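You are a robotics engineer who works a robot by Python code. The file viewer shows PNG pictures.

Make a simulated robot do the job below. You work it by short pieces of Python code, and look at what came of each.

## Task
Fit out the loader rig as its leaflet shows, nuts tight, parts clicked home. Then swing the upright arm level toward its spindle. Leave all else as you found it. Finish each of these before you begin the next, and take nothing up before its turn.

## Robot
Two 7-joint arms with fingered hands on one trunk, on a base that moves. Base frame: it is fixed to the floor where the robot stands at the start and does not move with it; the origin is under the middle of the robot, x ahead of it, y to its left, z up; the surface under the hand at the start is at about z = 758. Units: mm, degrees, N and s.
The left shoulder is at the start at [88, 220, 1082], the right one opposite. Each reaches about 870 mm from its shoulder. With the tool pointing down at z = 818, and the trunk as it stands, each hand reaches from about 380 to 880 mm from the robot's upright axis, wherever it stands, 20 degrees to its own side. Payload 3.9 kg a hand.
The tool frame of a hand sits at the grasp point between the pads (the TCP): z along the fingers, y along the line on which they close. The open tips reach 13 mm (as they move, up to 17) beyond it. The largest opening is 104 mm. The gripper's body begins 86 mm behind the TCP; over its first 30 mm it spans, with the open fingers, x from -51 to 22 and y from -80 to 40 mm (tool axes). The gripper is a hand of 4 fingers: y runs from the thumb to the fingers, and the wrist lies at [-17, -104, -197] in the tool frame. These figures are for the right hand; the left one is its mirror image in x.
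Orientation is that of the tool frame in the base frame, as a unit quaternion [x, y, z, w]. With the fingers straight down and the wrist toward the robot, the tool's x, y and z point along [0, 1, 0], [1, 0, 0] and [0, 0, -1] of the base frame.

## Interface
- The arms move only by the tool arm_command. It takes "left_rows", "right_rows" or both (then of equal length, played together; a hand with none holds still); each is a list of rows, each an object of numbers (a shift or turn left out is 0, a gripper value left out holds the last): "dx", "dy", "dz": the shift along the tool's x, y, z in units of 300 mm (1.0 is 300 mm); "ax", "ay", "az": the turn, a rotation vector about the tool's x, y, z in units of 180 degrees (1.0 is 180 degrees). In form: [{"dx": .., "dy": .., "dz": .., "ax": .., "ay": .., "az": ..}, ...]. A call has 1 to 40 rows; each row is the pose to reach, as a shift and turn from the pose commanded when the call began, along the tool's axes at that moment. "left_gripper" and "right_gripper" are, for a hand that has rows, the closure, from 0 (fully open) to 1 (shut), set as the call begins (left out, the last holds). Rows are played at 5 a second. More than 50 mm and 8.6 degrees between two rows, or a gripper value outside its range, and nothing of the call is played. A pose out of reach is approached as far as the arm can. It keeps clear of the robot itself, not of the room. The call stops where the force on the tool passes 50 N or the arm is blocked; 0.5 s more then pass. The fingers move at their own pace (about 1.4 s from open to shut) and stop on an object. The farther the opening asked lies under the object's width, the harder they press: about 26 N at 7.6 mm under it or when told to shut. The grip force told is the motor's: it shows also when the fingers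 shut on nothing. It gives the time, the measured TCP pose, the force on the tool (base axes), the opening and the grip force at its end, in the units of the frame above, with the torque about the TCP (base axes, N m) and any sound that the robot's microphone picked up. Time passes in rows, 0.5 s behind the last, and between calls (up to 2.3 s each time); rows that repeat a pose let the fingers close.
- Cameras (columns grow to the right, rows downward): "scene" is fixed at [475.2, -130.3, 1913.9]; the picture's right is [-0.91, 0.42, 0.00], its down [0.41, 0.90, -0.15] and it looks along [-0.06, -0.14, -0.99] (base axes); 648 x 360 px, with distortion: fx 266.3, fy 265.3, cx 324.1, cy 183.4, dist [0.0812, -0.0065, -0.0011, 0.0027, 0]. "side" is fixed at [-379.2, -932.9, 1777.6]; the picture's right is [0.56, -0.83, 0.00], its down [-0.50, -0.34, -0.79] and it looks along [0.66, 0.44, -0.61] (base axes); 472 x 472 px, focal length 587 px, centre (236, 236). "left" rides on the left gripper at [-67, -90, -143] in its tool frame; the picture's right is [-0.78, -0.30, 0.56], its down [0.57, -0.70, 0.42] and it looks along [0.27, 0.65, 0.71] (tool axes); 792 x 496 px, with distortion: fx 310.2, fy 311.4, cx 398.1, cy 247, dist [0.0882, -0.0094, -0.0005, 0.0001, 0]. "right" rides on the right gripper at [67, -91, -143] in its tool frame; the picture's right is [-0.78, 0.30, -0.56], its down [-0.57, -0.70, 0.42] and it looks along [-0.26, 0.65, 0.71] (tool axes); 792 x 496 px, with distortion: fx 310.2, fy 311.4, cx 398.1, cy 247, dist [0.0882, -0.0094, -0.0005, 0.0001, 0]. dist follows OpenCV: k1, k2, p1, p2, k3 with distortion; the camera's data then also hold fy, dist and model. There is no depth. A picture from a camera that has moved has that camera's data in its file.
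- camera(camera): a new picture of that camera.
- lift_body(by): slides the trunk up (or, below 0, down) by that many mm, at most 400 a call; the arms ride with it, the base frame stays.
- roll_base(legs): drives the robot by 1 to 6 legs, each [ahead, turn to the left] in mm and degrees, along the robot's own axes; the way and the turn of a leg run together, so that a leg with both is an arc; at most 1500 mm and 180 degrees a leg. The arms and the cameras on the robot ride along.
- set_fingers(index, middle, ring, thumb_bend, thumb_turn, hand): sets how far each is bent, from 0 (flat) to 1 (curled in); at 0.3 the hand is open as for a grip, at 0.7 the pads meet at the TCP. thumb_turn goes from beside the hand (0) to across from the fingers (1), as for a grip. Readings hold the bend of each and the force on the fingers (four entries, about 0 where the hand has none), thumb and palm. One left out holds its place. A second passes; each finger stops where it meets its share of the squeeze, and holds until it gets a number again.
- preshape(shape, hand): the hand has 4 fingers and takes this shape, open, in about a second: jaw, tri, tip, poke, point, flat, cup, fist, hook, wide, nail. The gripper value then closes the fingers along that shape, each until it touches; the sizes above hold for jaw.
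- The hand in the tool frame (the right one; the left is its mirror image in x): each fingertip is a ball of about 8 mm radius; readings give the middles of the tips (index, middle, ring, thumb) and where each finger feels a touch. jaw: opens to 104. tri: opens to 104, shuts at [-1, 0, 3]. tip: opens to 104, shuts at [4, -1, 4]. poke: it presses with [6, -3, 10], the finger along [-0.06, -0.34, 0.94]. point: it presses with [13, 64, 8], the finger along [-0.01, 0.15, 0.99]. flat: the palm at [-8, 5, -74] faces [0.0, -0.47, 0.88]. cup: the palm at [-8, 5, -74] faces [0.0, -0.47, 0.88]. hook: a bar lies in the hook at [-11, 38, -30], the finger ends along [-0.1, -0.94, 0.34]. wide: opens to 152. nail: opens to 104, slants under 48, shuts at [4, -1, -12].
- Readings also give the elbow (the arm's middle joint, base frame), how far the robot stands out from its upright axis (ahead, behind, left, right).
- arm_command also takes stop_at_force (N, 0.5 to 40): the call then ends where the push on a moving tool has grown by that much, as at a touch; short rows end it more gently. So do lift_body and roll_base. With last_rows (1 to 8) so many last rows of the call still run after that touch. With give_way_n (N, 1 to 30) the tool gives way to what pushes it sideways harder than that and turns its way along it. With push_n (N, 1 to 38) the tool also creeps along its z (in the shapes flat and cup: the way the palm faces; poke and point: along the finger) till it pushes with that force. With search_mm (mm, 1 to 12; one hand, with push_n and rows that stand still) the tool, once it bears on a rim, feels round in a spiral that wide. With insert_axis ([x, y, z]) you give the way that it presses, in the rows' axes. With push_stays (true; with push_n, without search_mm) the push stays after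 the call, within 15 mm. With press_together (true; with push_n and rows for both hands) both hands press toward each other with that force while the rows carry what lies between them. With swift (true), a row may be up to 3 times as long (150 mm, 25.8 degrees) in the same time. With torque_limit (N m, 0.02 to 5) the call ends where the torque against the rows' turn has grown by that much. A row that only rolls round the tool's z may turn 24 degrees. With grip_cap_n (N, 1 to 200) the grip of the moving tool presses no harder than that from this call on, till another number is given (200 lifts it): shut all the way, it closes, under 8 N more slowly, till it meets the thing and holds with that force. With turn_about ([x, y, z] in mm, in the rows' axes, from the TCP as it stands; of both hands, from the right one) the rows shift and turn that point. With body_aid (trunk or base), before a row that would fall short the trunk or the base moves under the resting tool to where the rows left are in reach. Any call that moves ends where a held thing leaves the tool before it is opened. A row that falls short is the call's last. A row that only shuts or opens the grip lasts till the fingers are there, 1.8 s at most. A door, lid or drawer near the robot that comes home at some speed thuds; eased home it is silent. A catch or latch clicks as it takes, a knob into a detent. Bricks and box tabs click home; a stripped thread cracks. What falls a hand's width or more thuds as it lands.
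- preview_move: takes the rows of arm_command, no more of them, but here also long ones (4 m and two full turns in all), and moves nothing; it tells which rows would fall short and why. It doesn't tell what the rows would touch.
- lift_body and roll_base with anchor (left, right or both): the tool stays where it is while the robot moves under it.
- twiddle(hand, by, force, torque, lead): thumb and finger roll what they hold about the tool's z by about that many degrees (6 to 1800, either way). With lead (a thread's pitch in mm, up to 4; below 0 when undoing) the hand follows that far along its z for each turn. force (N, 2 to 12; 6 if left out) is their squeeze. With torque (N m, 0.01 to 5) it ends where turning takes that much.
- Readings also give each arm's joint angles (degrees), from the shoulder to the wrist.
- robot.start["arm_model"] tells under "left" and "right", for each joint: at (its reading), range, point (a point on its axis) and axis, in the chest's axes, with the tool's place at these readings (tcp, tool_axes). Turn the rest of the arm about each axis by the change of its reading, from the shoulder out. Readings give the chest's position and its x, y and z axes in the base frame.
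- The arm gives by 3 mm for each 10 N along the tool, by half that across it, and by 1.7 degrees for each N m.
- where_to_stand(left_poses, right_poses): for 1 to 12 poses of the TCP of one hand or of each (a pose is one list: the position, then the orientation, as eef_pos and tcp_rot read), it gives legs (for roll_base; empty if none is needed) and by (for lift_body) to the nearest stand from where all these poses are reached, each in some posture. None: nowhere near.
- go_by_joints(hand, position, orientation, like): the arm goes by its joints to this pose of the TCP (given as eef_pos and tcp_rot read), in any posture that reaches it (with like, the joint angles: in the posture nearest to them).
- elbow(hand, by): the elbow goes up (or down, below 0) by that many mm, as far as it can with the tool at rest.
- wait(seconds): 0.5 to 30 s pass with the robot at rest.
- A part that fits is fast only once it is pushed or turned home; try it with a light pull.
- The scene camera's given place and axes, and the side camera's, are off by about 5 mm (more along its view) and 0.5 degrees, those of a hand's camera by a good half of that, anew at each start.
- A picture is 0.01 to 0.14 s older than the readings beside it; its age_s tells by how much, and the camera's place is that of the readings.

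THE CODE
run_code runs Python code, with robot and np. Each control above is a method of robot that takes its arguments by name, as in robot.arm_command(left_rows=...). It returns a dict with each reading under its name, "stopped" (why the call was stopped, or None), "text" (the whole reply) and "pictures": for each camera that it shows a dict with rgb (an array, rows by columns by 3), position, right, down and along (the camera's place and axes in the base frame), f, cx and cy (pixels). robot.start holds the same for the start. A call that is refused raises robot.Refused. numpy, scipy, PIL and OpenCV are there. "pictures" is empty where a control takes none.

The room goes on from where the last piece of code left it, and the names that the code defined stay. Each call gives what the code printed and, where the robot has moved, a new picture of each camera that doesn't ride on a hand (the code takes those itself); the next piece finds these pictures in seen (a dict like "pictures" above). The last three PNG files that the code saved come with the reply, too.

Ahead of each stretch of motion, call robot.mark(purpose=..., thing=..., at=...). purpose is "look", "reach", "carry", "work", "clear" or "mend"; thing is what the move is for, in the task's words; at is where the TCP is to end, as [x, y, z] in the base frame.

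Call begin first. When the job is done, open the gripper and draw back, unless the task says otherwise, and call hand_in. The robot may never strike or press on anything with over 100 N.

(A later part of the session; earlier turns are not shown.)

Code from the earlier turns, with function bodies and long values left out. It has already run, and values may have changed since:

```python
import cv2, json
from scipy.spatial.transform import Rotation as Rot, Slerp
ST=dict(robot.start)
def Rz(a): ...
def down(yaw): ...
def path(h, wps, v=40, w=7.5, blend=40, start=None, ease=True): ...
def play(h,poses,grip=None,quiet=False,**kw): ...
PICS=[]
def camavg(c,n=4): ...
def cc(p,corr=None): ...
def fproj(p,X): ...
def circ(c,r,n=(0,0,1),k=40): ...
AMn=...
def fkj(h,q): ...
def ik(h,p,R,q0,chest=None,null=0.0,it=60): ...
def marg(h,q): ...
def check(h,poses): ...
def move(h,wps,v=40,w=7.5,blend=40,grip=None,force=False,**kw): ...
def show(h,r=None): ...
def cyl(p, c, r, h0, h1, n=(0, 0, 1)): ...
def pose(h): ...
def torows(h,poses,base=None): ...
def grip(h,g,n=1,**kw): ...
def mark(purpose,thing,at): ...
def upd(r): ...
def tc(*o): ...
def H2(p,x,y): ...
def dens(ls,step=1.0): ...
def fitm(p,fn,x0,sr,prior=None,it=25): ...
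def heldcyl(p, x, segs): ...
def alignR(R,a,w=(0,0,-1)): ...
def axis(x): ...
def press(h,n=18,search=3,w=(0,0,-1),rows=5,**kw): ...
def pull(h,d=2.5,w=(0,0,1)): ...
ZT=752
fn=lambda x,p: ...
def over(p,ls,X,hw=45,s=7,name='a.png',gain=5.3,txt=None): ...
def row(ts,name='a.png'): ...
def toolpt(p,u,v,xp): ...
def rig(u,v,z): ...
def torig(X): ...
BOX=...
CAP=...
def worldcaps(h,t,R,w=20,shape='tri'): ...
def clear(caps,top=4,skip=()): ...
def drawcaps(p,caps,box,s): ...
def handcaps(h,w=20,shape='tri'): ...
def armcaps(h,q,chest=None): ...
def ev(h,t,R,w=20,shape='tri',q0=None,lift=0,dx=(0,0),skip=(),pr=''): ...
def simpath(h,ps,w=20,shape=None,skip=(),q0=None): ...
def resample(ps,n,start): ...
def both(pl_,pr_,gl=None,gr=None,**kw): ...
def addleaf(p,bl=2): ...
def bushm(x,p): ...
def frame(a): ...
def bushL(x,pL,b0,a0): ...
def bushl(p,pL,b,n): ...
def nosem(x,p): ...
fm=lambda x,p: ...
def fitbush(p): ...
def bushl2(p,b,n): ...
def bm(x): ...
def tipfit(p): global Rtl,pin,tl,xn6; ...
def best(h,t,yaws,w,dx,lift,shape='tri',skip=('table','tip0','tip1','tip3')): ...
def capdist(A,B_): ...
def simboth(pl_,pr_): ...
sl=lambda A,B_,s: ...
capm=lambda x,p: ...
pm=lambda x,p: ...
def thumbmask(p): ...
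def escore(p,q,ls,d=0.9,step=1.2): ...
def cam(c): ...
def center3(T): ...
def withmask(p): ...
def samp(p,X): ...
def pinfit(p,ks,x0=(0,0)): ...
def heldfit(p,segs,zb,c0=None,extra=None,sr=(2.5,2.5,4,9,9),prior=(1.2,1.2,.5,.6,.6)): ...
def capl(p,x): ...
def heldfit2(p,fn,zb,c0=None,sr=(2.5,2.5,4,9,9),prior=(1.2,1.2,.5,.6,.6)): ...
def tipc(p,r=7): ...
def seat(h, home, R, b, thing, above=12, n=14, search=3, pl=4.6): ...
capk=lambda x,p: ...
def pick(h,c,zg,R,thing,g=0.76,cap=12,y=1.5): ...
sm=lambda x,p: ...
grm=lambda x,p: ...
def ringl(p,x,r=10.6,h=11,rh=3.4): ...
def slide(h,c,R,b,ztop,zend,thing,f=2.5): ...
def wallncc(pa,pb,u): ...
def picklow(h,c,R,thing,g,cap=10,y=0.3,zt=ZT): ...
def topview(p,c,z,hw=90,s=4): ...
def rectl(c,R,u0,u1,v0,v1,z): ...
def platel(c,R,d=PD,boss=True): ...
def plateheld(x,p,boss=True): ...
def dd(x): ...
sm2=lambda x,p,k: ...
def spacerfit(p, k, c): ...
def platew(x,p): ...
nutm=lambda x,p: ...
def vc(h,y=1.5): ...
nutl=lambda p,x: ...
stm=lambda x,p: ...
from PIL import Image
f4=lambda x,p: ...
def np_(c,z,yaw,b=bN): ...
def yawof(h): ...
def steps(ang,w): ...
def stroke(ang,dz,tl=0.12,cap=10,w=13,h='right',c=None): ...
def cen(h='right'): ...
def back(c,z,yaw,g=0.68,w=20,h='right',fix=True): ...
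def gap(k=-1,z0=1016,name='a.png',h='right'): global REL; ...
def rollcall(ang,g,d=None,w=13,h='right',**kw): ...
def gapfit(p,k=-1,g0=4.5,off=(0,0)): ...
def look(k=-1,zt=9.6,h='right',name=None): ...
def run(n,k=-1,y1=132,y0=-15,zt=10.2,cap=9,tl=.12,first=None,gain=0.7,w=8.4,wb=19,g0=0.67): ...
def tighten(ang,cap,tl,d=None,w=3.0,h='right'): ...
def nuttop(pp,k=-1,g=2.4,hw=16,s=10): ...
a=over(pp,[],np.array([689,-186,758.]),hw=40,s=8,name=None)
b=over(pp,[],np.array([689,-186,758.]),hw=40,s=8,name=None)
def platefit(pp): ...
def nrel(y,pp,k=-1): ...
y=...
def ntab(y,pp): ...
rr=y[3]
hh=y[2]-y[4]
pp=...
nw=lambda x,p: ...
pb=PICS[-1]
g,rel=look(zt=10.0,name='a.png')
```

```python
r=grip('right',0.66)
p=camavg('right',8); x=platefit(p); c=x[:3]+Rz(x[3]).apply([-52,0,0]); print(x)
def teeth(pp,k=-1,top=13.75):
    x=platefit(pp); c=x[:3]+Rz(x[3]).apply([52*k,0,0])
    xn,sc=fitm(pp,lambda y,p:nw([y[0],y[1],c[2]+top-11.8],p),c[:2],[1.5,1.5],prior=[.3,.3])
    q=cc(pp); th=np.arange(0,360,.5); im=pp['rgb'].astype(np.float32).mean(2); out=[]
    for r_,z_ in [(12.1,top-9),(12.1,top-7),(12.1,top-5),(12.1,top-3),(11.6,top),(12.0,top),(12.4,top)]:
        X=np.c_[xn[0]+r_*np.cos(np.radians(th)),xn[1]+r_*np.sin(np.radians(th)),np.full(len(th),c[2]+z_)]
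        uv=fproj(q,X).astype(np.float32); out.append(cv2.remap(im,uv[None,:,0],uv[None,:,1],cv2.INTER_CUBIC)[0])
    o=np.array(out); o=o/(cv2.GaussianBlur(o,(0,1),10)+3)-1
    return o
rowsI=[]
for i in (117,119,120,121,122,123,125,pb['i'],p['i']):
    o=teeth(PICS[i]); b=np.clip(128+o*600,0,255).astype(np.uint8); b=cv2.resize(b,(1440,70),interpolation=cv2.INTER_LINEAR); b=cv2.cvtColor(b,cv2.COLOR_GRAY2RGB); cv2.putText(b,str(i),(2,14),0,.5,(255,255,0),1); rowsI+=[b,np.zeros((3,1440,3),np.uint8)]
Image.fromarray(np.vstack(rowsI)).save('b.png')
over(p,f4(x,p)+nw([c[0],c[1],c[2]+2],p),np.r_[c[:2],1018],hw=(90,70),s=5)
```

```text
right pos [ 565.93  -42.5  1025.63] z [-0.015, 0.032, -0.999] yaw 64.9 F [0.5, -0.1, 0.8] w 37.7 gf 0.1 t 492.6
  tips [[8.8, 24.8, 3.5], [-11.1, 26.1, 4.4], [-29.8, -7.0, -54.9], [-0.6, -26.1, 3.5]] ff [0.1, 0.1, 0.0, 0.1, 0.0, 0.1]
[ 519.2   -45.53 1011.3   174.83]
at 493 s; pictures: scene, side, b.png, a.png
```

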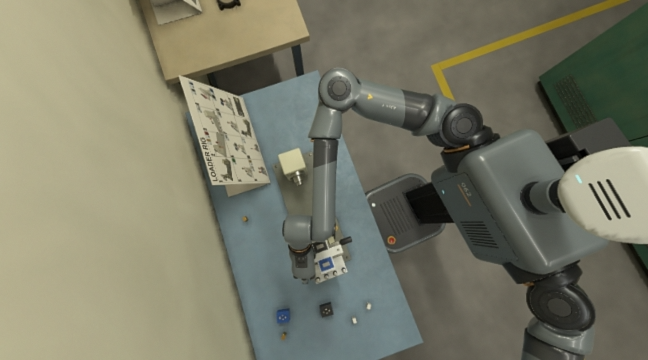

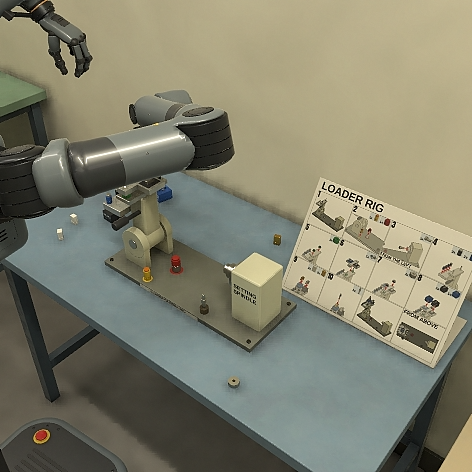

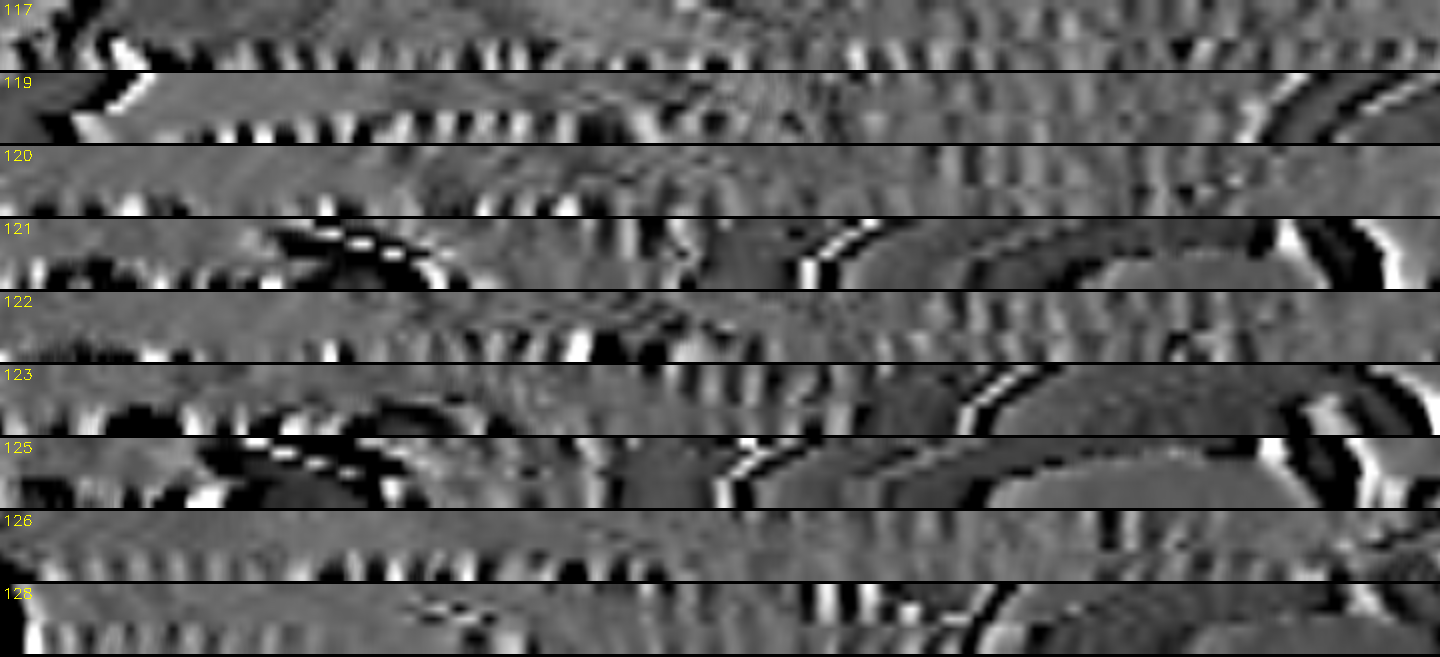

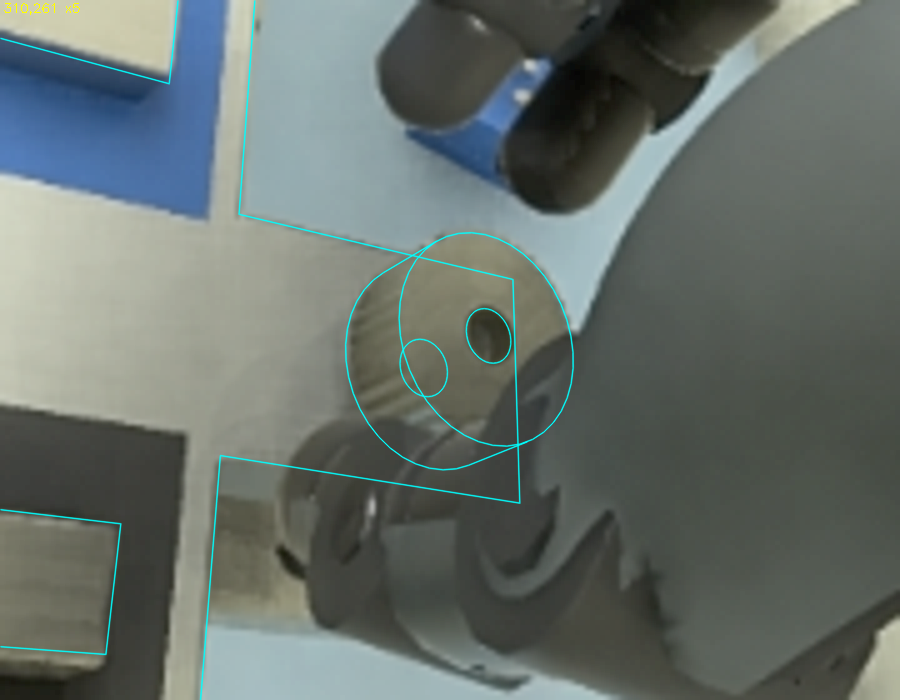

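```python
t,R=pose('right'); bN=np.array([3.0,-1.0,3.6])
mark('work','first knurled nut',np_(c,c[2]+10,108,bN)[0])
top=np_(c,c[2]+29,85,bN)
r=move('right',[(t+[0.5,-2,9],R),top],v=10,w=8,blend=3,quiet=True)
r=upd(robot.preshape(shape='tip',hand='right'))
r=move('right',[np_(c,c[2]+28,108,bN)],w=6,grip=0.66)
g,rel=look(zt=10.0)
t,R=pose('right')
r=play('right',[(t+[rel[0]*.8,rel[1]*.8,-4],R),(t+[rel[0],rel[1],-11],R),(t+[rel[0],rel[1],rel[2]+2],R),(t+rel,R)],grip=0.70)
g,rel=look(zt=10.0,name='a.png')
```

```text
right pos [ 572.18  -48.42 1045.01] z [-0.001, -0.005, -1.0] yaw 107.7 F [0.3, 0.5, -0.5] w 30.8 gf 0.0 t 498.8
  q [79.0, 50.0, -72.0, 86.0, 123.0, -69.0, -63.0]
   gap 2.60 (9.3) plate [ 518.03  -46.79 1012.19  174.56] needs [  0.18  -1.41 -19.23]
right pos [ 573.72  -48.76 1025.35] z [0.002, -0.003, -1.0] yaw 107.6 F [0.2, -1.1, -0.1] w 30.3 gf 0.0 t 500.1
   gap 2.65 (10.4) plate [ 519.73  -46.57 1012.28  174.46] needs [ 0.32 -0.96  0.53]
at 500 s; pictures: scene, side, a.png
```

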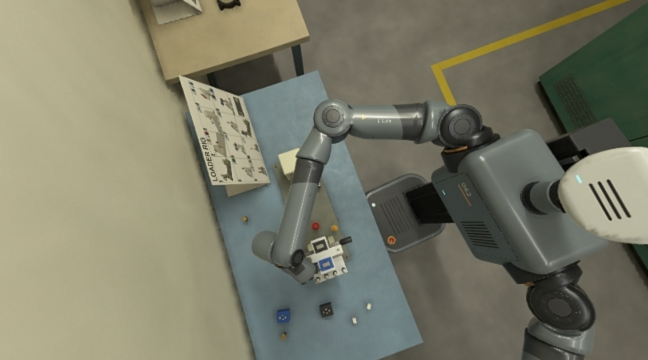

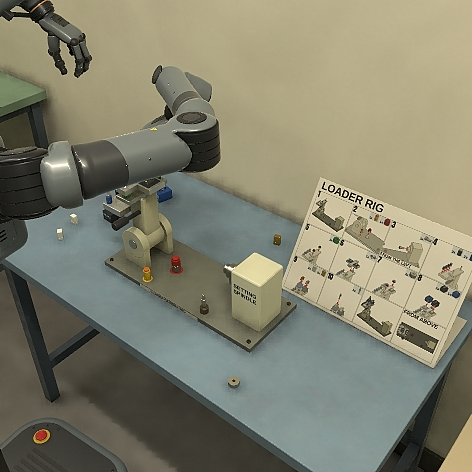

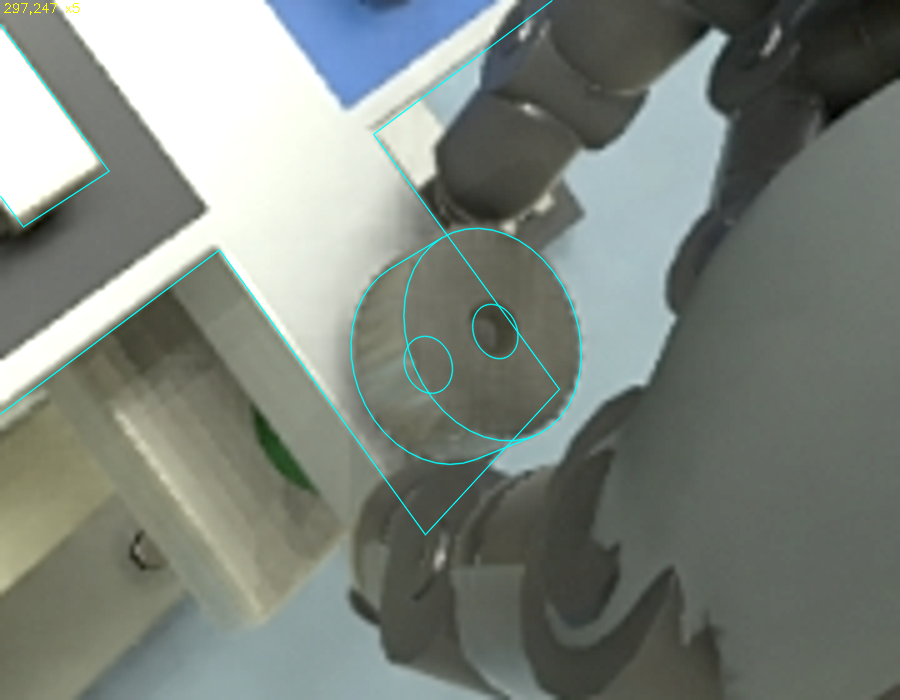

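```python
r=upd(robot.twiddle(hand='right',by=120,lead=0.5,torque=0.3,force=10)); show('right',r)
print(ST['right_fingertips'],ST['right_finger forces'],ST['right_joint angles'])
g,rel=look(zt=10.0,name='a.png')
```

```text
right pos [ 569.13  -45.48 1024.75] z [0.001, -0.004, -1.0] yaw -12.2 F [0.9, 0.2, 0.2] w 30.1 gf 0.0 t 509.6
  > fingers rolled: 120.0
  > strokes: 2
[[9.0, 20.8, 4.0], [-10.8, -3.0, -46.0], [-29.7, -7.5, -53.9], [-0.1, -23.3, 2.8]] [0.1, 0.0, 0.0, 0.0, 0.0, 0.1] [55.6, 42.0, -62.8, 114.9, 31.4, -94.3, 87.7]
   gap 1.45 (10.4) plate [ 518.46  -45.12 1013.46  174.82] needs [ 1.46 -7.46  2.32]
at 510 s; pictures: scene, side, a.png
```

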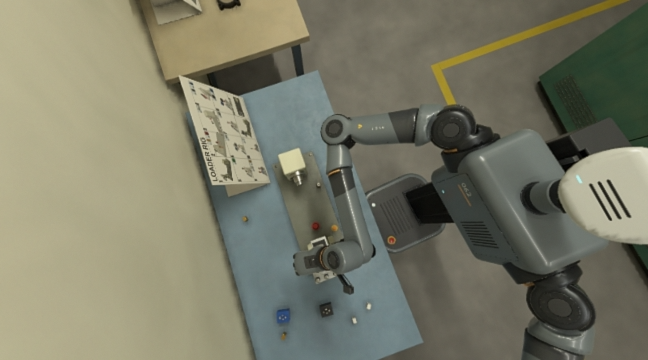

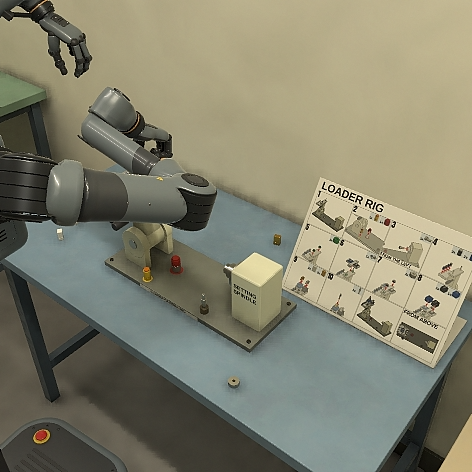

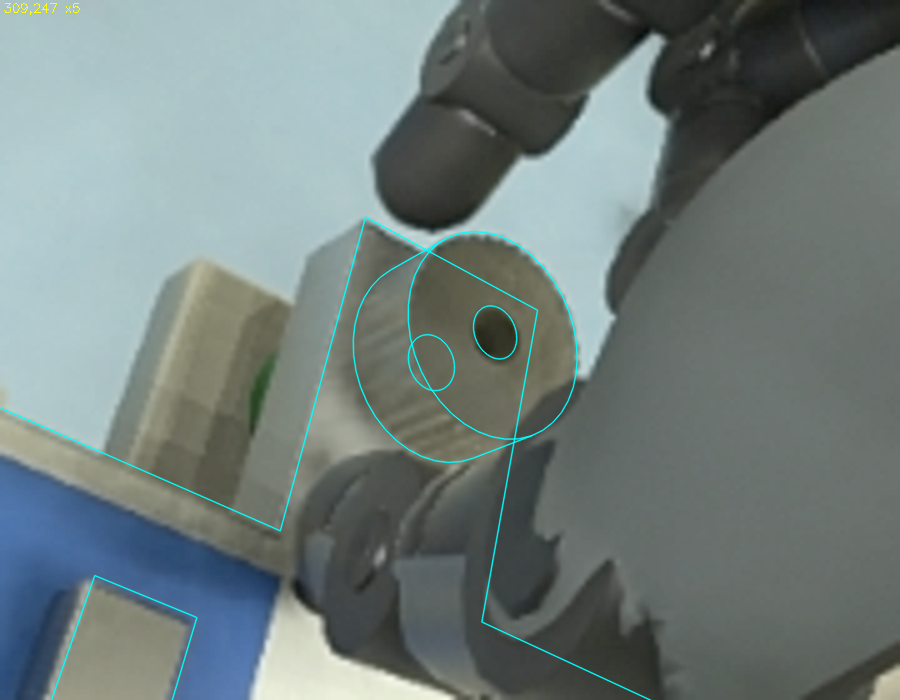

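```python
print(AMn['right'][5].tolist())
cN=np.array([466.6,-41.0]); q0=np.array(ST['right_joint angles']); ch0=np.array(ST['chest position'])
for dx,lift in[(0,0),(0,100),(0,200),(-60,0),(-100,0)]:
    q=np.array([73,55,-70,96,112,-57,-42.]); out=[]
    for yaw in range(150,-40,-20):
        t,R=np_(cN,1022,yaw,bN); ch=ch0+[dx,0,lift]
        q,e,ps=ik('right',t,R,q,ch,null=1,it=40); out.append('%d:%s m%d%s'%(yaw,np.round(q[[1,3,4,5,6]]).astype(int).tolist(),marg('right',q).min(),'!' if e>1 else ''))
    print(dx,lift,' '.join(out))
print(best('right',[291.6,-474.3,764],[-90,-60,-30,0,30,60],35,0,0,'tip'))
print(BOX.keys(),CAP.keys())
```

```text
[[-66.0, 170.0], [-23.0, 147.0], [-147.0, 147.0], [2.0, 144.0], [-164.0, 164.0], [-115.0, 115.0], [-172.0, 172.0]]
0 0 150:[46, 97, 121, -89, -85] m25 130:[51, 105, 115, -80, -68] m35 110:[56, 113, 107, -69, -48] m30 90:[61, 122, 95, -59, -25] m21 70:[65, 130, 75, -54, 4] m14 50:[64, 135, 54, -59, 32] m9 30:[60, 137, 39, -71, 56] m6 10:[55, 137, 31, -85, 79] m6 -10:[53, 136, 35, -96, 104] m8 -30:[49, 133, 52, -99, 132] m11
0 100 150:[40, 92, 112, -84, -91] m30 130:[46, 99, 107, -75, -74] m40 110:[51, 107, 98, -64, -54] m36 90:[55, 116, 84, -54, -30] m28 70:[57, 123, 62, -50, -1] m21 50:[55, 126, 39, -55, 27] m17 30:[49, 127, 22, -67, 48] m16 10:[42, 126, 10, -81, 66] m17 -10:[32, 122, 0, -96, 79] m18 -30:[13, 112, -18, -107, 79] m7
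0 200 150:[32, 79, 104, -80, -99] m34 130:[37, 87, 99, -71, -82] m43 110:[42, 96, 91, -61, -63] m48 90:[46, 104, 77, -50, -39] m39 70:[47, 110, 55, -45, -10] m33 50:[43, 113, 30, -49, 16] m31 30:[36, 113, 10, -58, 37] m31 10:[28, 110, -6, -69, 53] m33 -10:[17, 106, -19, -79, 67] m35 -30:[5, 98, -30, -89, 78] m26
-60 0 150:[38, 79, 120, -95, -93] m20 130:[44, 88, 116, -85, -75] m30 110:[49, 98, 108, -74, -55] m40 90:[54, 108, 97, -64, -32] m36 70:[59, 117, 81, -56, -5] m27 50:[60, 123, 61, -56, 25] m21 30:[58, 126, 45, -66, 52] m18 10:[54, 126, 36, -78, 75] m17 -10:[51, 125, 38, -90, 99] m19 -30:[47, 122, 51, -96, 124] m19
-100 0 150:[31, 63, 119, -99, -100] m15 130:[37, 74, 115, -89, -81] m26 110:[43, 86, 109, -78, -60] m37 90:[49, 97, 99, -67, -38] m47 70:[54, 107, 84, -57, -11] m37 50:[56, 114, 65, -56, 20] m30 30:[55, 118, 48, -63, 48] m26 10:[52, 118, 39, -75, 72] m25 -10:[49, 117, 40, -86, 95] m27 -30:[45, 113, 50, -93, 118] m21
-90:q2 69 q4 115 q6 -80 m28 cam/spindle 64 | -60:q2 85 q4 116 q6 -57 m27 f0/base 80 | -30:q2 92 q4 108 q6 -34 m31 f0/base 66 | 0:-- | 30:q2 73 q4 90 q6 23 m25 f0/base 66 | 60:q2 94 q4 89 q6 35 m52 f2/base 57
dict_keys(['base', 'ears', 'col', 'top', 'shelf', 'spindle', 'table', 'bar', 'pads', 'boss']) dict_keys(['handle', 'stud1', 'stud2', 'yel', 'red', 'shaft', 'nose', 'c2', 'c0', 'c3', 'c1', 'g1', 'g2'])
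at 510 s; pictures: none, as the robot has not moved
```

```python
t,R=pose('right')
CAP['nutF']=(np.array([570.6,-50.8,1012.]),np.array([570.6,-50.8,1018.]),12.) if False else CAP['stud1']
del CAP['nutF']; print(CAP['stud1'],CAP['stud2'])
n1=np.array([291.6,-474.3,ZT]); Rn=down(-45)
pre=np.r_[n1[:2],800]-Rn.apply([3,-1,0])
wps=[(t+[0,0,22],R),(t+[-25,-40,50],down(-16)),(np.array([400,-300,1010.]),down(-32)),(pre+[8,14,60],down(-44)),(pre,Rn)]
ps=path('right',wps,v=42,w=7,blend=25); simpath('right',ps,32,'tip',skip=('tip0','tip1','tip3')); print(len(ps),check('right',ps))
```

```text
(array([ 467.83,  -40.21, 1011.  ]), array([ 467.83,  -40.21, 1021.  ]), 3) (array([ 571.37,  -49.99, 1011.  ]), array([ 571.37,  -49.99, 1021.  ]), 3)
sim right 17 rows [(29, 'f0', 'stud2', 0), (34, 'f0', 'bar', 0), (48, 'f0', 'table', 16)] margin 0 [-6, 102, -70, 120, -16, -46, 148]
17 True
at 510 s; pictures: scene, side
```

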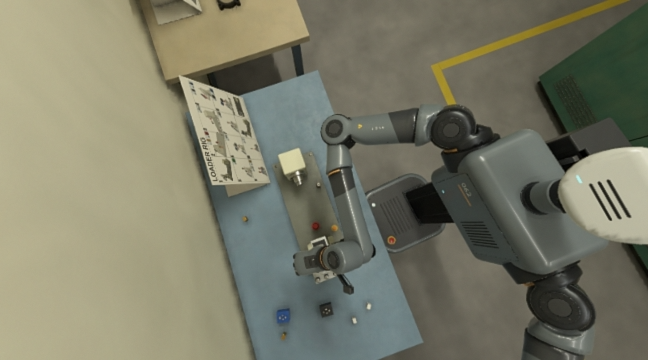

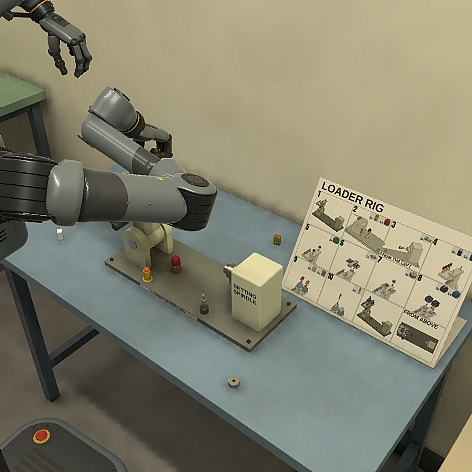

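```python
def simlift(h,start,wps,lift,w=32,shape='tip',q0=None,v=42,dx=0,skip=('tip0','tip1','tip3')):
    ch=list(ST['chest position']); ST['chest position']=list(np.array(ch)+[dx,0,lift])
    try:
        ps=path(h,wps,v=v,w=7,blend=25,start=start)
        q=np.array(ST[h+'_joint angles'] if q0 is None else q0); qs=[];es=[]
        for tt,RR in ps: q,e,_=ik(h,tt,RR,q,null=1,it=16); qs.append(q); es.append(e)
        simpath(h,ps,w,shape,skip=skip,q0=q0); qs=np.array(qs); print('   q2 max %d q4 max %d q4 min %d q6 max %d err %.1f'%(qs[:,1].max(),qs[:,3].max(),qs[:,3].min(),qs[:,5].max(),max(es)))
    finally: ST['chest position']=ch
    return q
for lift in(100,150,200):
  for yaw in(-45,-70):
    Rn=down(yaw); pre=np.r_[n1[:2],800]-Rn.apply([3,-1,0])
    wps=[(np.array([480,-250,1020.]),down(-12+(yaw+12)*.4)),(pre+[25,20,70],down(yaw+3)),(pre,Rn),(pre-[0,0,36],Rn)]
    print(lift,yaw); q=simlift('right',(t+[0,0,lift],R),wps,lift)
    wps=[(pre+[10,10,80],Rn),(np.array([430,-280,1010.]),down(20)),(np.array([467,-60,1075.]),down(100)),(np.array([467,-41,1040.]),down(120))]
    simlift('right',(pre-[0,0,36],Rn),wps,lift,q0=q)
```

```text
100 -45
sim right 18 rows [(12, 'f0', 'table', 17), (22, 'th', 'table', 17), (35, 'f0', 'spindle', 10)] margin 11 [-24, 64, -43, 91, -23, -39, 126]
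   q2 max 90 q4 max 132 q4 min 91 q6 max -39 err 0.0
sim right 28 rows [(27, 'f0', 'stud1', 27), (30, 'f0', 'bar', 27), (32, 'f0', 'table', 0)] margin 8 [54, 49, -59, 105, 103, -72, -63]
   q2 max 97 q4 max 135 q4 min 96 q6 max -26 err 0.0
100 -70
sim right 18 rows [(12, 'f0', 'table', 17), (22, 'th', 'table', 17), (38, 'f0', 'spindle', 10)] margin 12 [-22, 56, -39, 94, -9, -59, 129]
   q2 max 82 q4 max 131 q4 min 93 q6 max -58 err 0.0
sim right 32 rows [(27, 'f0', 'stud1', 31), (30, 'f0', 'bar', 31), (32, 'f0', 'table', 0)] margin 8 [52, 48, -58, 105, 102, -73, -63]
   q2 max 94 q4 max 135 q4 min 98 q6 max -28 err 0.0
150 -45
sim right 18 rows [(12, 'f0', 'table', 17), (22, 'th', 'table', 17), (35, 'f0', 'spindle', 10)] margin 18 [-22, 51, -39, 77, -30, -33, 124]
   q2 max 80 q4 max 126 q4 min 77 q6 max -33 err 0.0
sim right 28 rows [(27, 'f0', 'stud1', 27), (30, 'f0', 'bar', 27), (32, 'f0', 'table', 0)] margin 15 [54, 47, -66, 100, 102, -66, -68]
   q2 max 88 q4 max 129 q4 min 83 q6 max -24 err 0.0
150 -70
sim right 18 rows [(12, 'f0', 'table', 17), (22, 'th', 'table', 17), (38, 'f0', 'spindle', 10)] margin 19 [-19, 46, -38, 80, -15, -53, 127]
   q2 max 73 q4 max 125 q4 min 80 q6 max -52 err 0.0
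sim right 32 rows [(27, 'f0', 'stud1', 31), (30, 'f0', 'bar', 31), (32, 'f0', 'table', 0)] margin 15 [52, 46, -64, 100, 101, -68, -67]
   q2 max 86 q4 max 129 q4 min 85 q6 max -26 err 0.0
200 -45
sim right 19 rows [(12, 'f0', 'table', 18), (22, 'th', 'table', 18), (35, 'f0', 'spindle', 11)] margin 22 [-18, 38, -33, 60, -42, -25, 125]
   q2 max 70 q4 max 122 q4 min 59 q6 max -24 err 0.0
sim right 28 rows [(27, 'f0', 'stud1', 27), (30, 'f0', 'bar', 27), (32, 'f0', 'table', 0)] margin 22 [53, 44, -71, 94, 102, -62, -72]
   q2 max 80 q4 max 121 q4 min 67 q6 max -19 err 0.0
200 -70
sim right 19 rows [(12, 'f0', 'table', 18), (22, 'th', 'table', 18), (38, 'f0', 'spindle', 11)] margin 22 [-15, 35, -35, 64, -23, -45, 127]
   q2 max 65 q4 max 121 q4 min 63 q6 max -44 err 0.0
sim right 32 rows [(27, 'f0', 'stud1', 31), (30, 'f0', 'bar', 31), (32, 'f0', 'table', 0)] margin 22 [52, 43, -69, 94, 100, -63, -72]
   q2 max 79 q4 max 121 q4 min 70 q6 max -22 err 0.0
at 510 s; pictures: none, as the robot has not moved
```

```python
Rn=down(-55); pre=np.r_[n1[:2],800]-Rn.apply([3,-1,0])
mark('clear','first knurled nut',t+[0,0,150])
r=upd(robot.lift_body(by=150)); show('right',r)
mark('reach','second knurled nut',pre)
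wps=[(np.array([490,-260,1030.]),down(-29)),(pre+[25,20,70],down(-52)),(pre,Rn)]
ps=path('right',wps,v=42,w=7,blend=40); simpath('right',ps,32,'tip',skip=('tip0','tip1','tip3'))
r=move('right',wps,v=42,w=7,blend=40,grip=0.65)
p=camavg('right')
nt=lambda y,pp: cyl(pp,[y[0],y[1],0],12.1,y[2]-11.8,y[2])+[circ([y[0],y[1],y[2]],3.1)]
yy,s=fitm(p,nt,[*n1[:2],ZT+14],[10,10,2],prior=[.1,.1,1.5]); print(yy,s)
over(p,nt(yy,p),yy,hw=70,s=5)
```

```text
right pos [ 569.87  -45.27 1173.76] z [-0.001, -0.004, -1.0] yaw -12.1 F [-0.3, 0.8, -0.1] w 30.1 gf 0.1 t 512.0
sim right 17 rows [(37, 'f0', 'spindle', 10), (48, 'f0', 'table', 16), (58, 'th', 'table', 16)] margin 18 [-22, 58, -42, 89, -18, -46, 126]
right pos [ 286.48 -475.96  800.51] z [-0.005, 0.004, -1.0] yaw -55.2 F [1.0, 0.6, 0.2] w 36.8 gf 0.0 t 515.8
  q [-6.0, 70.0, -68.0, 91.0, -15.0, -48.0, 145.0]
[ 290.96 -472.05  766.01] 10.248799133878011
at 516 s; pictures: scene, side, a.png
```

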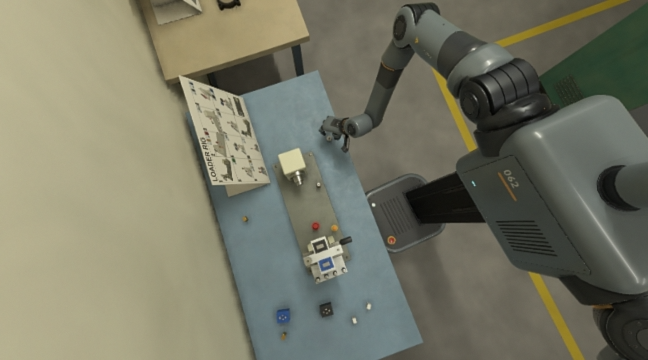

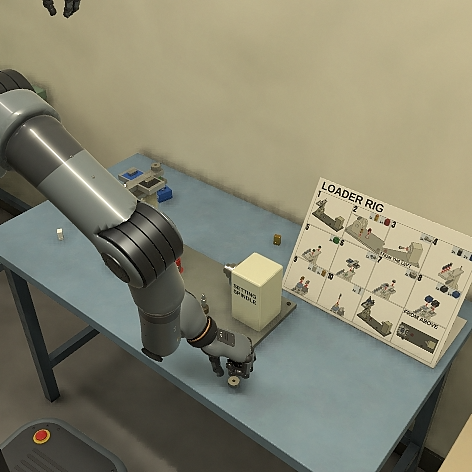

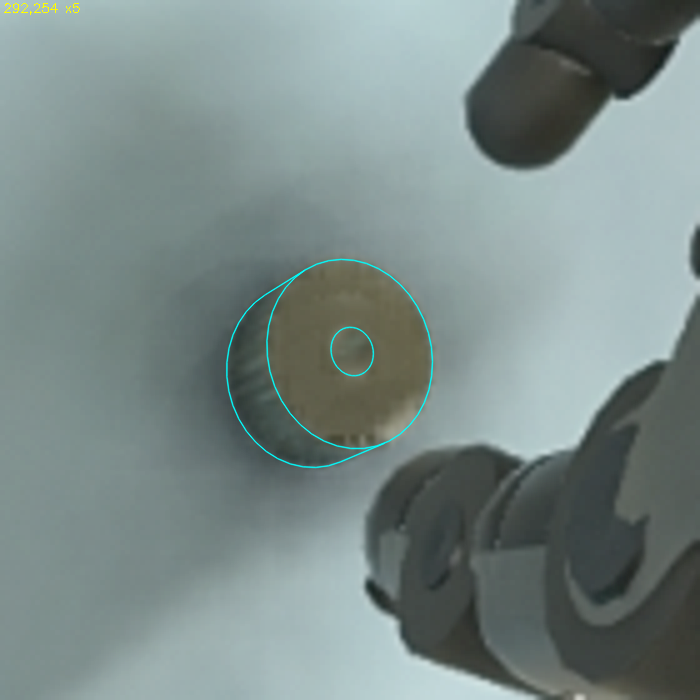

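```python
c=yy[:2]+Rn.apply([0.5,0.3,0])[:2]
picklow('right',c,Rn,'second knurled nut',0.67,cap=10)
p=camavg('right'); t,R=p['tcp']
y2,s=fitm(p,nt,t+R.apply([3.3,-1.3,-2]),[4,4,4],prior=[.1]*3); print(y2,s,R.inv().apply(y2-t),ST['right_fingertips'])
over(p,nt(y2,p),y2,hw=60,s=6)
```

```text
right pos [ 290.64 -476.63  763.87] z [0.002, 0.001, -1.0] yaw -55.1 F [-0.2, 1.1, 1.5] w 34.7 gf 0.0 t 518.5
  > stopped in row 11 (right hand): the force on the tool changed by as much as was asked; the commanded pose now lies on the row's line, as far along as the tool got
right pos [ 290.81 -476.64  763.85] z [0.002, 0.0, -1.0] yaw -55.1 F [0.2, -0.8, 0.2] w 22.1 gf 4.8 t 520.2
  tips [[7.5, 17.4, 3.4], [-10.7, -2.2, -53.1], [-29.5, -6.7, -60.9], [0.1, -19.1, 2.7]] ff [3.7, 0.0, 0.0, 0.1, 4.5, 0.0]
  touch [[5.5, 12.0, 3.9], None, None, [0.1, -14.4, 4.6]]
[ 291.46 -474.67  766.2 ] 9.107156144571556 [ 1.67 -1.24 -2.35] [[7.5, 17.4, 3.4], [-10.7, -2.2, -53.1], [-29.5, -6.7, -60.9], [0.1, -19.1, 2.7]]
at 520 s; pictures: scene, side, a.png
```

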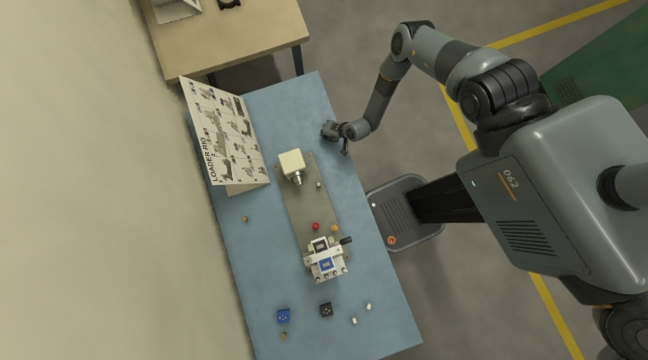

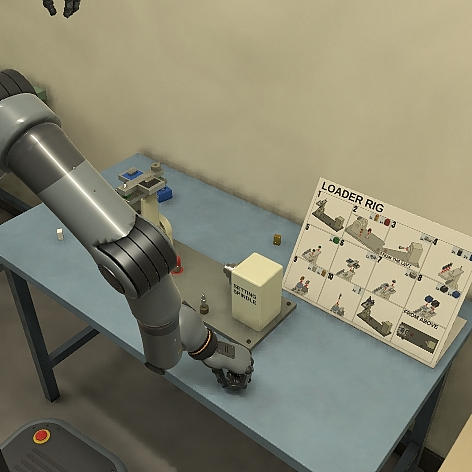

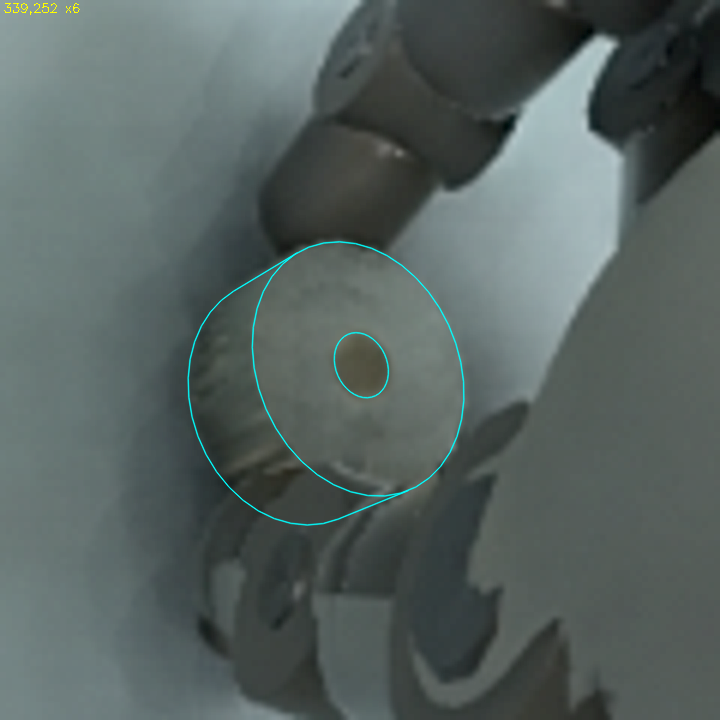

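```python
t,R=pose('right'); bh=np.array([2.0,-1.2,11.6])
Rp=down(125); tgt=np.r_[cN,1047]-Rp.apply(bh)
mark('carry','second knurled nut',tgt)
w1=[(t+[0,0,30],R),(t+[25,10,110],down(-45)),(np.array([420,-330,1010.]),down(15)),(np.array([480,-110,1085.]),down(85)),(tgt+[2,-4,16],down(117)),(tgt,down(119))]
ps=path('right',w1,v=40,w=7.5,blend=30); print(len(ps)); simpath('right',ps,22,'tip',skip=('tip0','tip1','tip3','table'))
r=move('right',w1,v=40,w=7.5,blend=30)
p=camavg('right'); t,R=p['tcp']
y2,s=fitm(p,nt,t+R.apply([2,-1.2,-2.3]),[3,3,2],prior=[.3,.3,1]); bt=R.inv().apply(y2-t); print(y2,s,bt,ST['right_fingertips'])
x=platefit(p); print(x,x[:3]+Rz(x[3]).apply([52,0,0]))
sm=lambda y,pp: cyl(pp,[y[0],y[1],0],2.8,x[2],x[2]+12.3)
ys,s=fitm(p,sm,(x[:3]+Rz(x[3]).apply([52,0,0]))[:2],[2,2],prior=[.3,.3]); print(ys,s)
over(p,nt(y2,p)+sm(ys,p)+f4(x,p),np.r_[ys,1025],hw=(110,90),s=4.5)
```

```text
27
sim right 27 rows [(41, 'f0', 'stud1', 26), (47, 'f0', 'bar', 26), (54, 'f0', 'spindle', 6)] margin 14 [56, 49, -66, 103, 104, -66, -65]
right pos [ 464.75  -38.07 1057.23] z [-0.002, 0.001, -1.0] yaw 119.2 F [-0.3, 0.2, 0.4] w 22.0 gf 4.3 t 526.1
  q [77.0, 51.0, -91.0, 102.0, 123.0, -50.0, -73.0]
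[ 464.74  -39.77 1059.42] 11.186886426901669 [ 0.84 -1.47 -2.18] [[8.3, 15.6, 3.8], [-9.9, -3.0, -55.5], [-30.2, -5.5, -62.8], [0.1, -19.1, 2.7]]
[ 519.88  -47.89 1011.83  174.96] [ 468.08  -43.32 1011.83]
[467.96 -44.08] 13.72004584051212
at 526 s; pictures: scene, side, a.png
```

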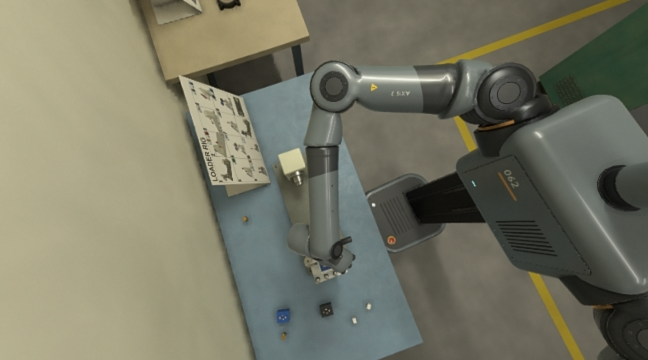

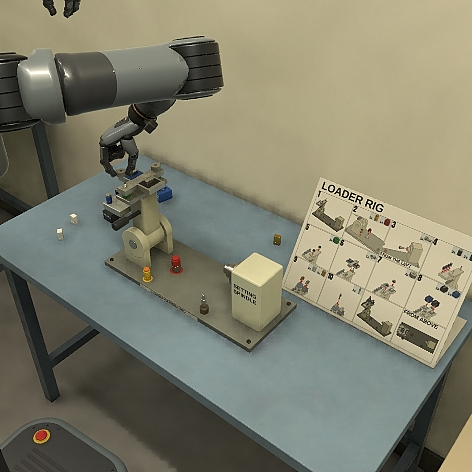

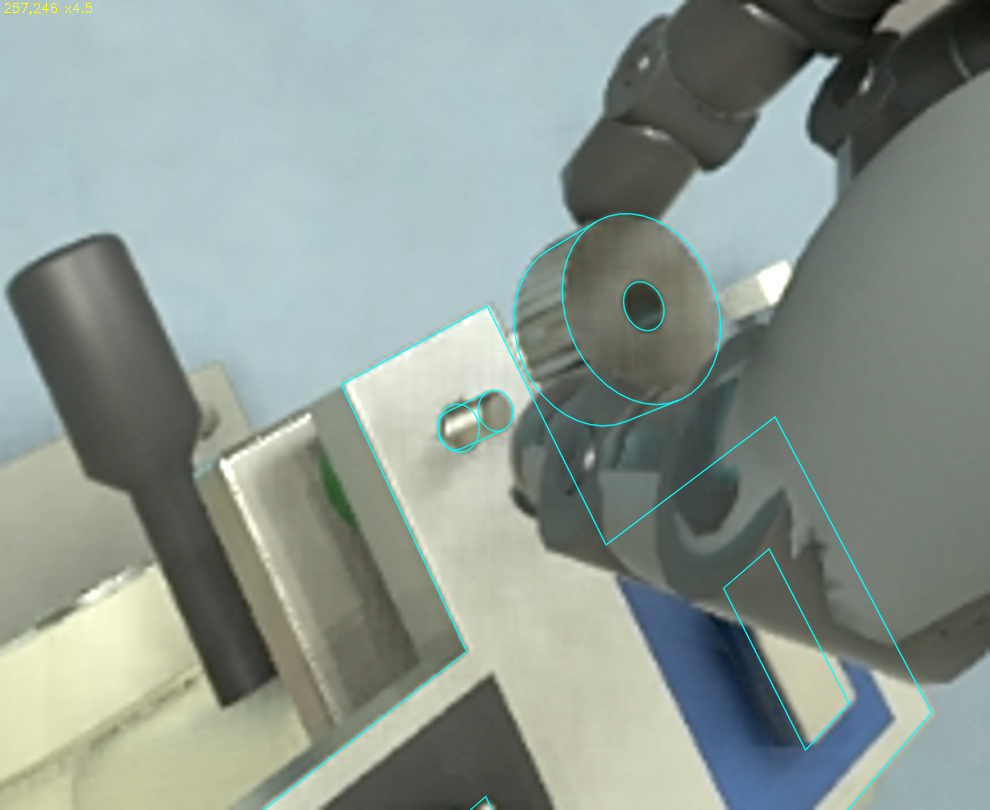

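```python
bh=np.array([bt[0],bt[1],bt[2]+13.8]); cN=np.array([468.0,-43.8])
z=slide('right',cN,down(119),bh,x[2]+12.3,x[2]+3.5,'second knurled nut',f=2.5)
p=camavg('right'); t,R=p['tcp']; x=platefit(p); hc=x[:3]+Rz(x[3]).apply([52,0,0])
y2,s=fitm(p,nt,t+R.apply(bt),[3,3,2],prior=[.3,.3,1]); print(y2,s,R.inv().apply(y2-t),'rel hole',y2-hc)
over(p,nt(y2,p)+f4(x,p),np.r_[cN,1025],hw=(90,70),s=5)
```

```text
right pos [ 467.39  -41.7  1028.81] z [0.004, -0.001, -1.0] yaw 118.9 F [-1.6, -0.5, 0.3] w 16.6 gf 5.8 t 528.7
  > stopped in row 9 (right hand): the force on the tool changed by as much as was asked; the commanded pose now lies on the row's line, as far along as the tool got
  bottom z 1017.2 [-0.59  0.38]
[ 468.    -42.6  1031.06] 9.580256082478774 [-0.11 -1.09 -2.25] rel hole [-0.01 -0.47 19.71]
at 529 s; pictures: scene, side, a.png
```

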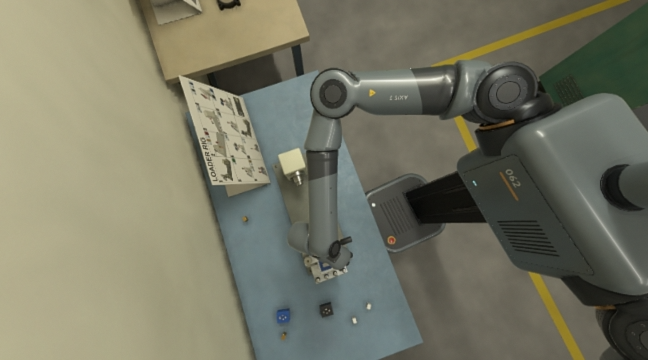

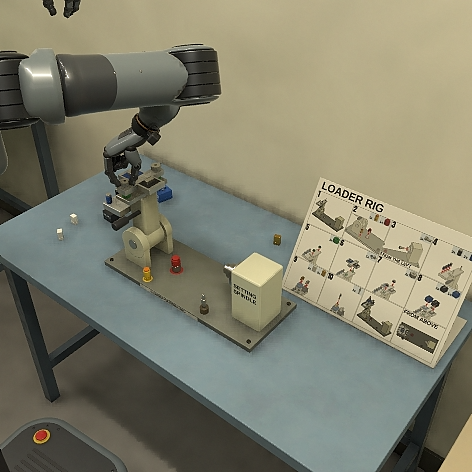

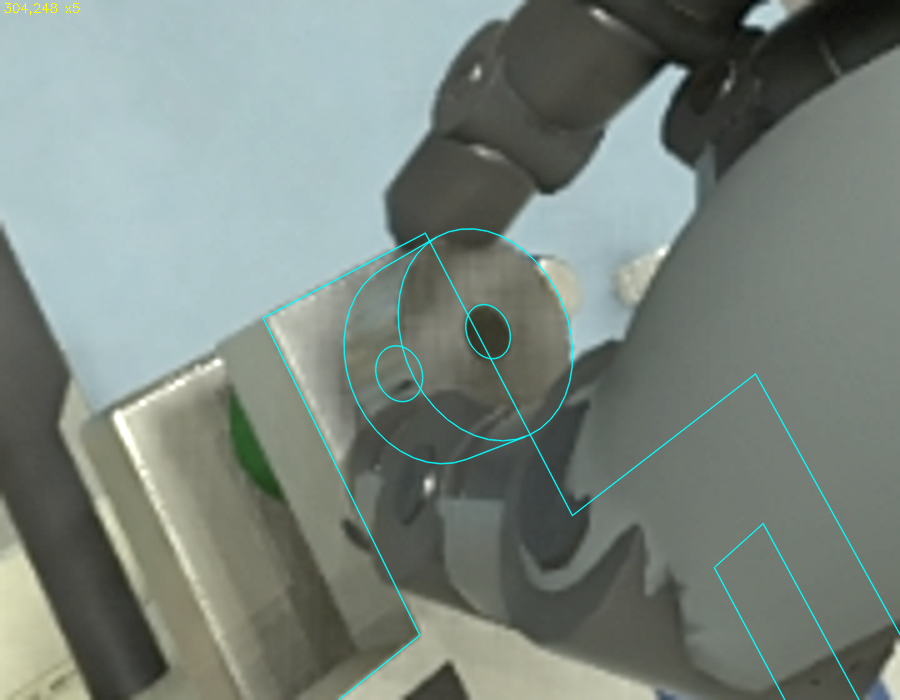

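```python
bN=np.array([3.4,-1.2,3.6])
q=np.array(ST['right_joint angles']); print(q,ST['right_elbow'],ST['chest position'])
for yaw in range(140,-40,-15):
    t,R=np_(cN,1024,yaw,bN)
    q,e,ps=ik('right',t,R,q,None,null=0,it=60); print(yaw,np.round(q),round(e,1),marg('right',q).min().round(),clear(armcaps('right',q)+worldcaps('right',t,R,34,'tip'),1,('tip0','tip1','tip3','stud1','stud2')))
```

```text
[ 74.4  49.  -92.4  98.3 121.5 -48.7 -75.1] [340.9, -360.4, 1407.1] [0.3, 0.2, 1422.1]
140 [ 74.  41. -89.  88. 123. -65. -93.] 0.0 41.0 [('f0', 'bar', 19)]
125 [ 74.  46. -91.  94. 123. -54. -81.] 0.0 41.0 [('f0', 'bar', 17)]
110 [ 75.  51. -94. 101. 120. -42. -67.] 0.0 43.0 [('f0', 'bar', 17)]
95 [  79.   54. -102.  108.  112.  -28.  -47.] 0.0 36.0 [('f0', 'bar', 18)]
80 [  92.   52. -124.  114.   78.   -6.    2.] 0.0 23.0 [('f0', 'bar', 19)]
65 [  68.   60. -102.  117.   45.  -23.   30.] 0.0 27.0 [('f0', 'bar', 18)]
50 [ 56.  60. -92. 120.  29. -35.  49.] 0.0 24.0 [('f0', 'bar', 17)]
35 [ 48.  58. -86. 121.  18. -47.  65.] 0.0 23.0 [('f0', 'boss', 15)]
20 [ 44.  54. -83. 122.  13. -60.  78.] 0.0 22.0 [('f0', 'boss', 12)]
5 [ 42.  49. -81. 121.  10. -73.  89.] 0.0 23.0 [('f0', 'boss', 11)]
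-10 [ 40.  43. -80. 119.   9. -86.  99.] 0.0 25.0 [('f0', 'boss', 10)]
-25 [ 39.  37. -77. 115.  10. -98. 109.] 0.0 17.0 [('f0', 'boss', 11)]
at 529 s; pictures: none, as the robot has not moved
```

```python
t0_,R0q=pose('right')
def elbow_to(h,q,dz):
    q=np.array(q,float); pp_,Rr,J,ps=fkj(h,q); tt=pp_+np.array(ST['chest position']); RR=Rot.from_matrix(Rr); z0=ps[3][2]
    for i in range(200):
        pp_,Rr,J,ps=fkj(h,q); e=z0+dz-ps[3][2]
        if abs(e)<1: break
        n=np.linalg.svd(J)[2][-1]; d=fkj(h,q+n)[3][3][2]-ps[3][2]
        q=q+n*np.clip(e/d,-2,2); q,_,_=ik(h,tt,RR,q)
    return q
print(fkj('right',np.array(ST['right_joint angles']))[3][3]+ST['chest position'])
for dz in(-60,-100,-140):
    q=elbow_to('right',ST['right_joint angles'],dz); out=[]
    for yaw in list(range(140,-40,-15)):
        t,R=np_(cN,1024,yaw,bN); q,e,ps=ik('right',t,R,q,None,null=0,it=60); out.append('%d:%s m%d'%(yaw,np.round(q[[2,4,5,6]]).astype(int).tolist(),marg('right',q).min()))
    print(dz,' '.join(out))
```

```text
[ 341.32 -360.98 1405.82]
-60 140:[-74, 111, -74, -89] m41 125:[-74, 109, -64, -76] m48 110:[-75, 104, -53, -61] m41 95:[-79, 94, -42, -41] m35 80:[-83, 76, -34, -14] m29 65:[-81, 52, -35, 14] m25 50:[-75, 33, -42, 36] m23 35:[-72, 20, -53, 52] m22 20:[-70, 11, -64, 65] m23 5:[-69, 5, -76, 77] m24 -10:[-68, 1, -88, 87] m26 -25:[-66, -1, -99, 97] m16
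-100 140:[-65, 103, -80, -87] m34 125:[-64, 100, -71, -74] m44 110:[-64, 95, -61, -59] m41 95:[-65, 86, -52, -41] m35 80:[-66, 71, -45, -19] m29 65:[-65, 52, -44, 5] m26 50:[-63, 34, -49, 25] m24 35:[-60, 20, -58, 41] m23 20:[-59, 9, -67, 55] m23 5:[-59, 0, -78, 66] m25 -10:[-59, -6, -88, 77] m26 -25:[-58, -11, -98, 86] m16
-140 140:[-56, 95, -87, -86] m28 125:[-54, 92, -79, -73] m36 110:[-52, 87, -70, -59] m42 95:[-52, 79, -62, -43] m36 80:[-52, 66, -56, -24] m30 65:[-52, 50, -54, -4] m26 50:[-51, 33, -57, 14] m24 35:[-51, 18, -63, 30] m24 20:[-51, 5, -70, 43] m25 5:[-51, -6, -78, 55] m27 -10:[-52, -14, -87, 66] m28 -25:[-51, -21, -95, 76] m19
at 529 s; pictures: none, as the robot has not moved
```

```python
t,R=pose('right'); gc=t+R.apply(bN); d=np.r_[y2[:2]-gc[:2],0]
mark('work','second knurled nut',np_(cN,1022,-18,bN)[0])
r=rollcall(yawof('right')-138,0.67,d,w=10)
r=upd(robot.elbow(hand='right',by=-130)); show('right',r); print(ST['right_joint angles'],ST['right_elbow'])
def gapfit(p,k=-1):
    x=platefit(p); c=x[:3]+Rz(x[3]).apply([52*k,0,0])
    gs=np.arange(-1.5,11,.05); q=cc(p); sc=[escore(p,q,nw([c[0],c[1],c[2]+g],p),0.8) for g in gs]
    return x,gs[np.argmax(sc)],max(sc)
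def platefit(pp):
    if 'pf' not in pp: pp['pf']=fitm(pp,lambda x,p: (lambda l:l[:1]+l[3:])(f4(x,p)),[519,-46.3,1012,174.9],[4,4,3.5,1.5],prior=[.3,.3,.3,.8])[0]
    return pp['pf']
g,rel=look(1,zt=13.5,name='a.png')
```

```text
roll -19 -> yaw 138 centre [ 468.37  -41.5  1024.4 ] F [0.6, -0.3, -0.7] M [0.0, -0.01, 0.01] w 33.4 ff [0.0, 0.1, 0.1, 0.0, 0.0, 0.0] dt 2.5 None
right pos [ 470.55  -38.21 1028.43] z [0.004, -0.003, -1.0] yaw 137.9 F [-0.3, 0.2, -0.3] w 33.4 gf 0.1 t 532.7
[44.1, 32.6, -51.2, 90.2, 90.7, -89.0, -83.3] [296.6, -330.2, 1262.5]
   gap 6.80 (12.3) plate [ 519.96  -45.82 1011.85  174.9 ] needs [-1.01  0.35  0.52]
at 533 s; pictures: scene, side, a.png
```

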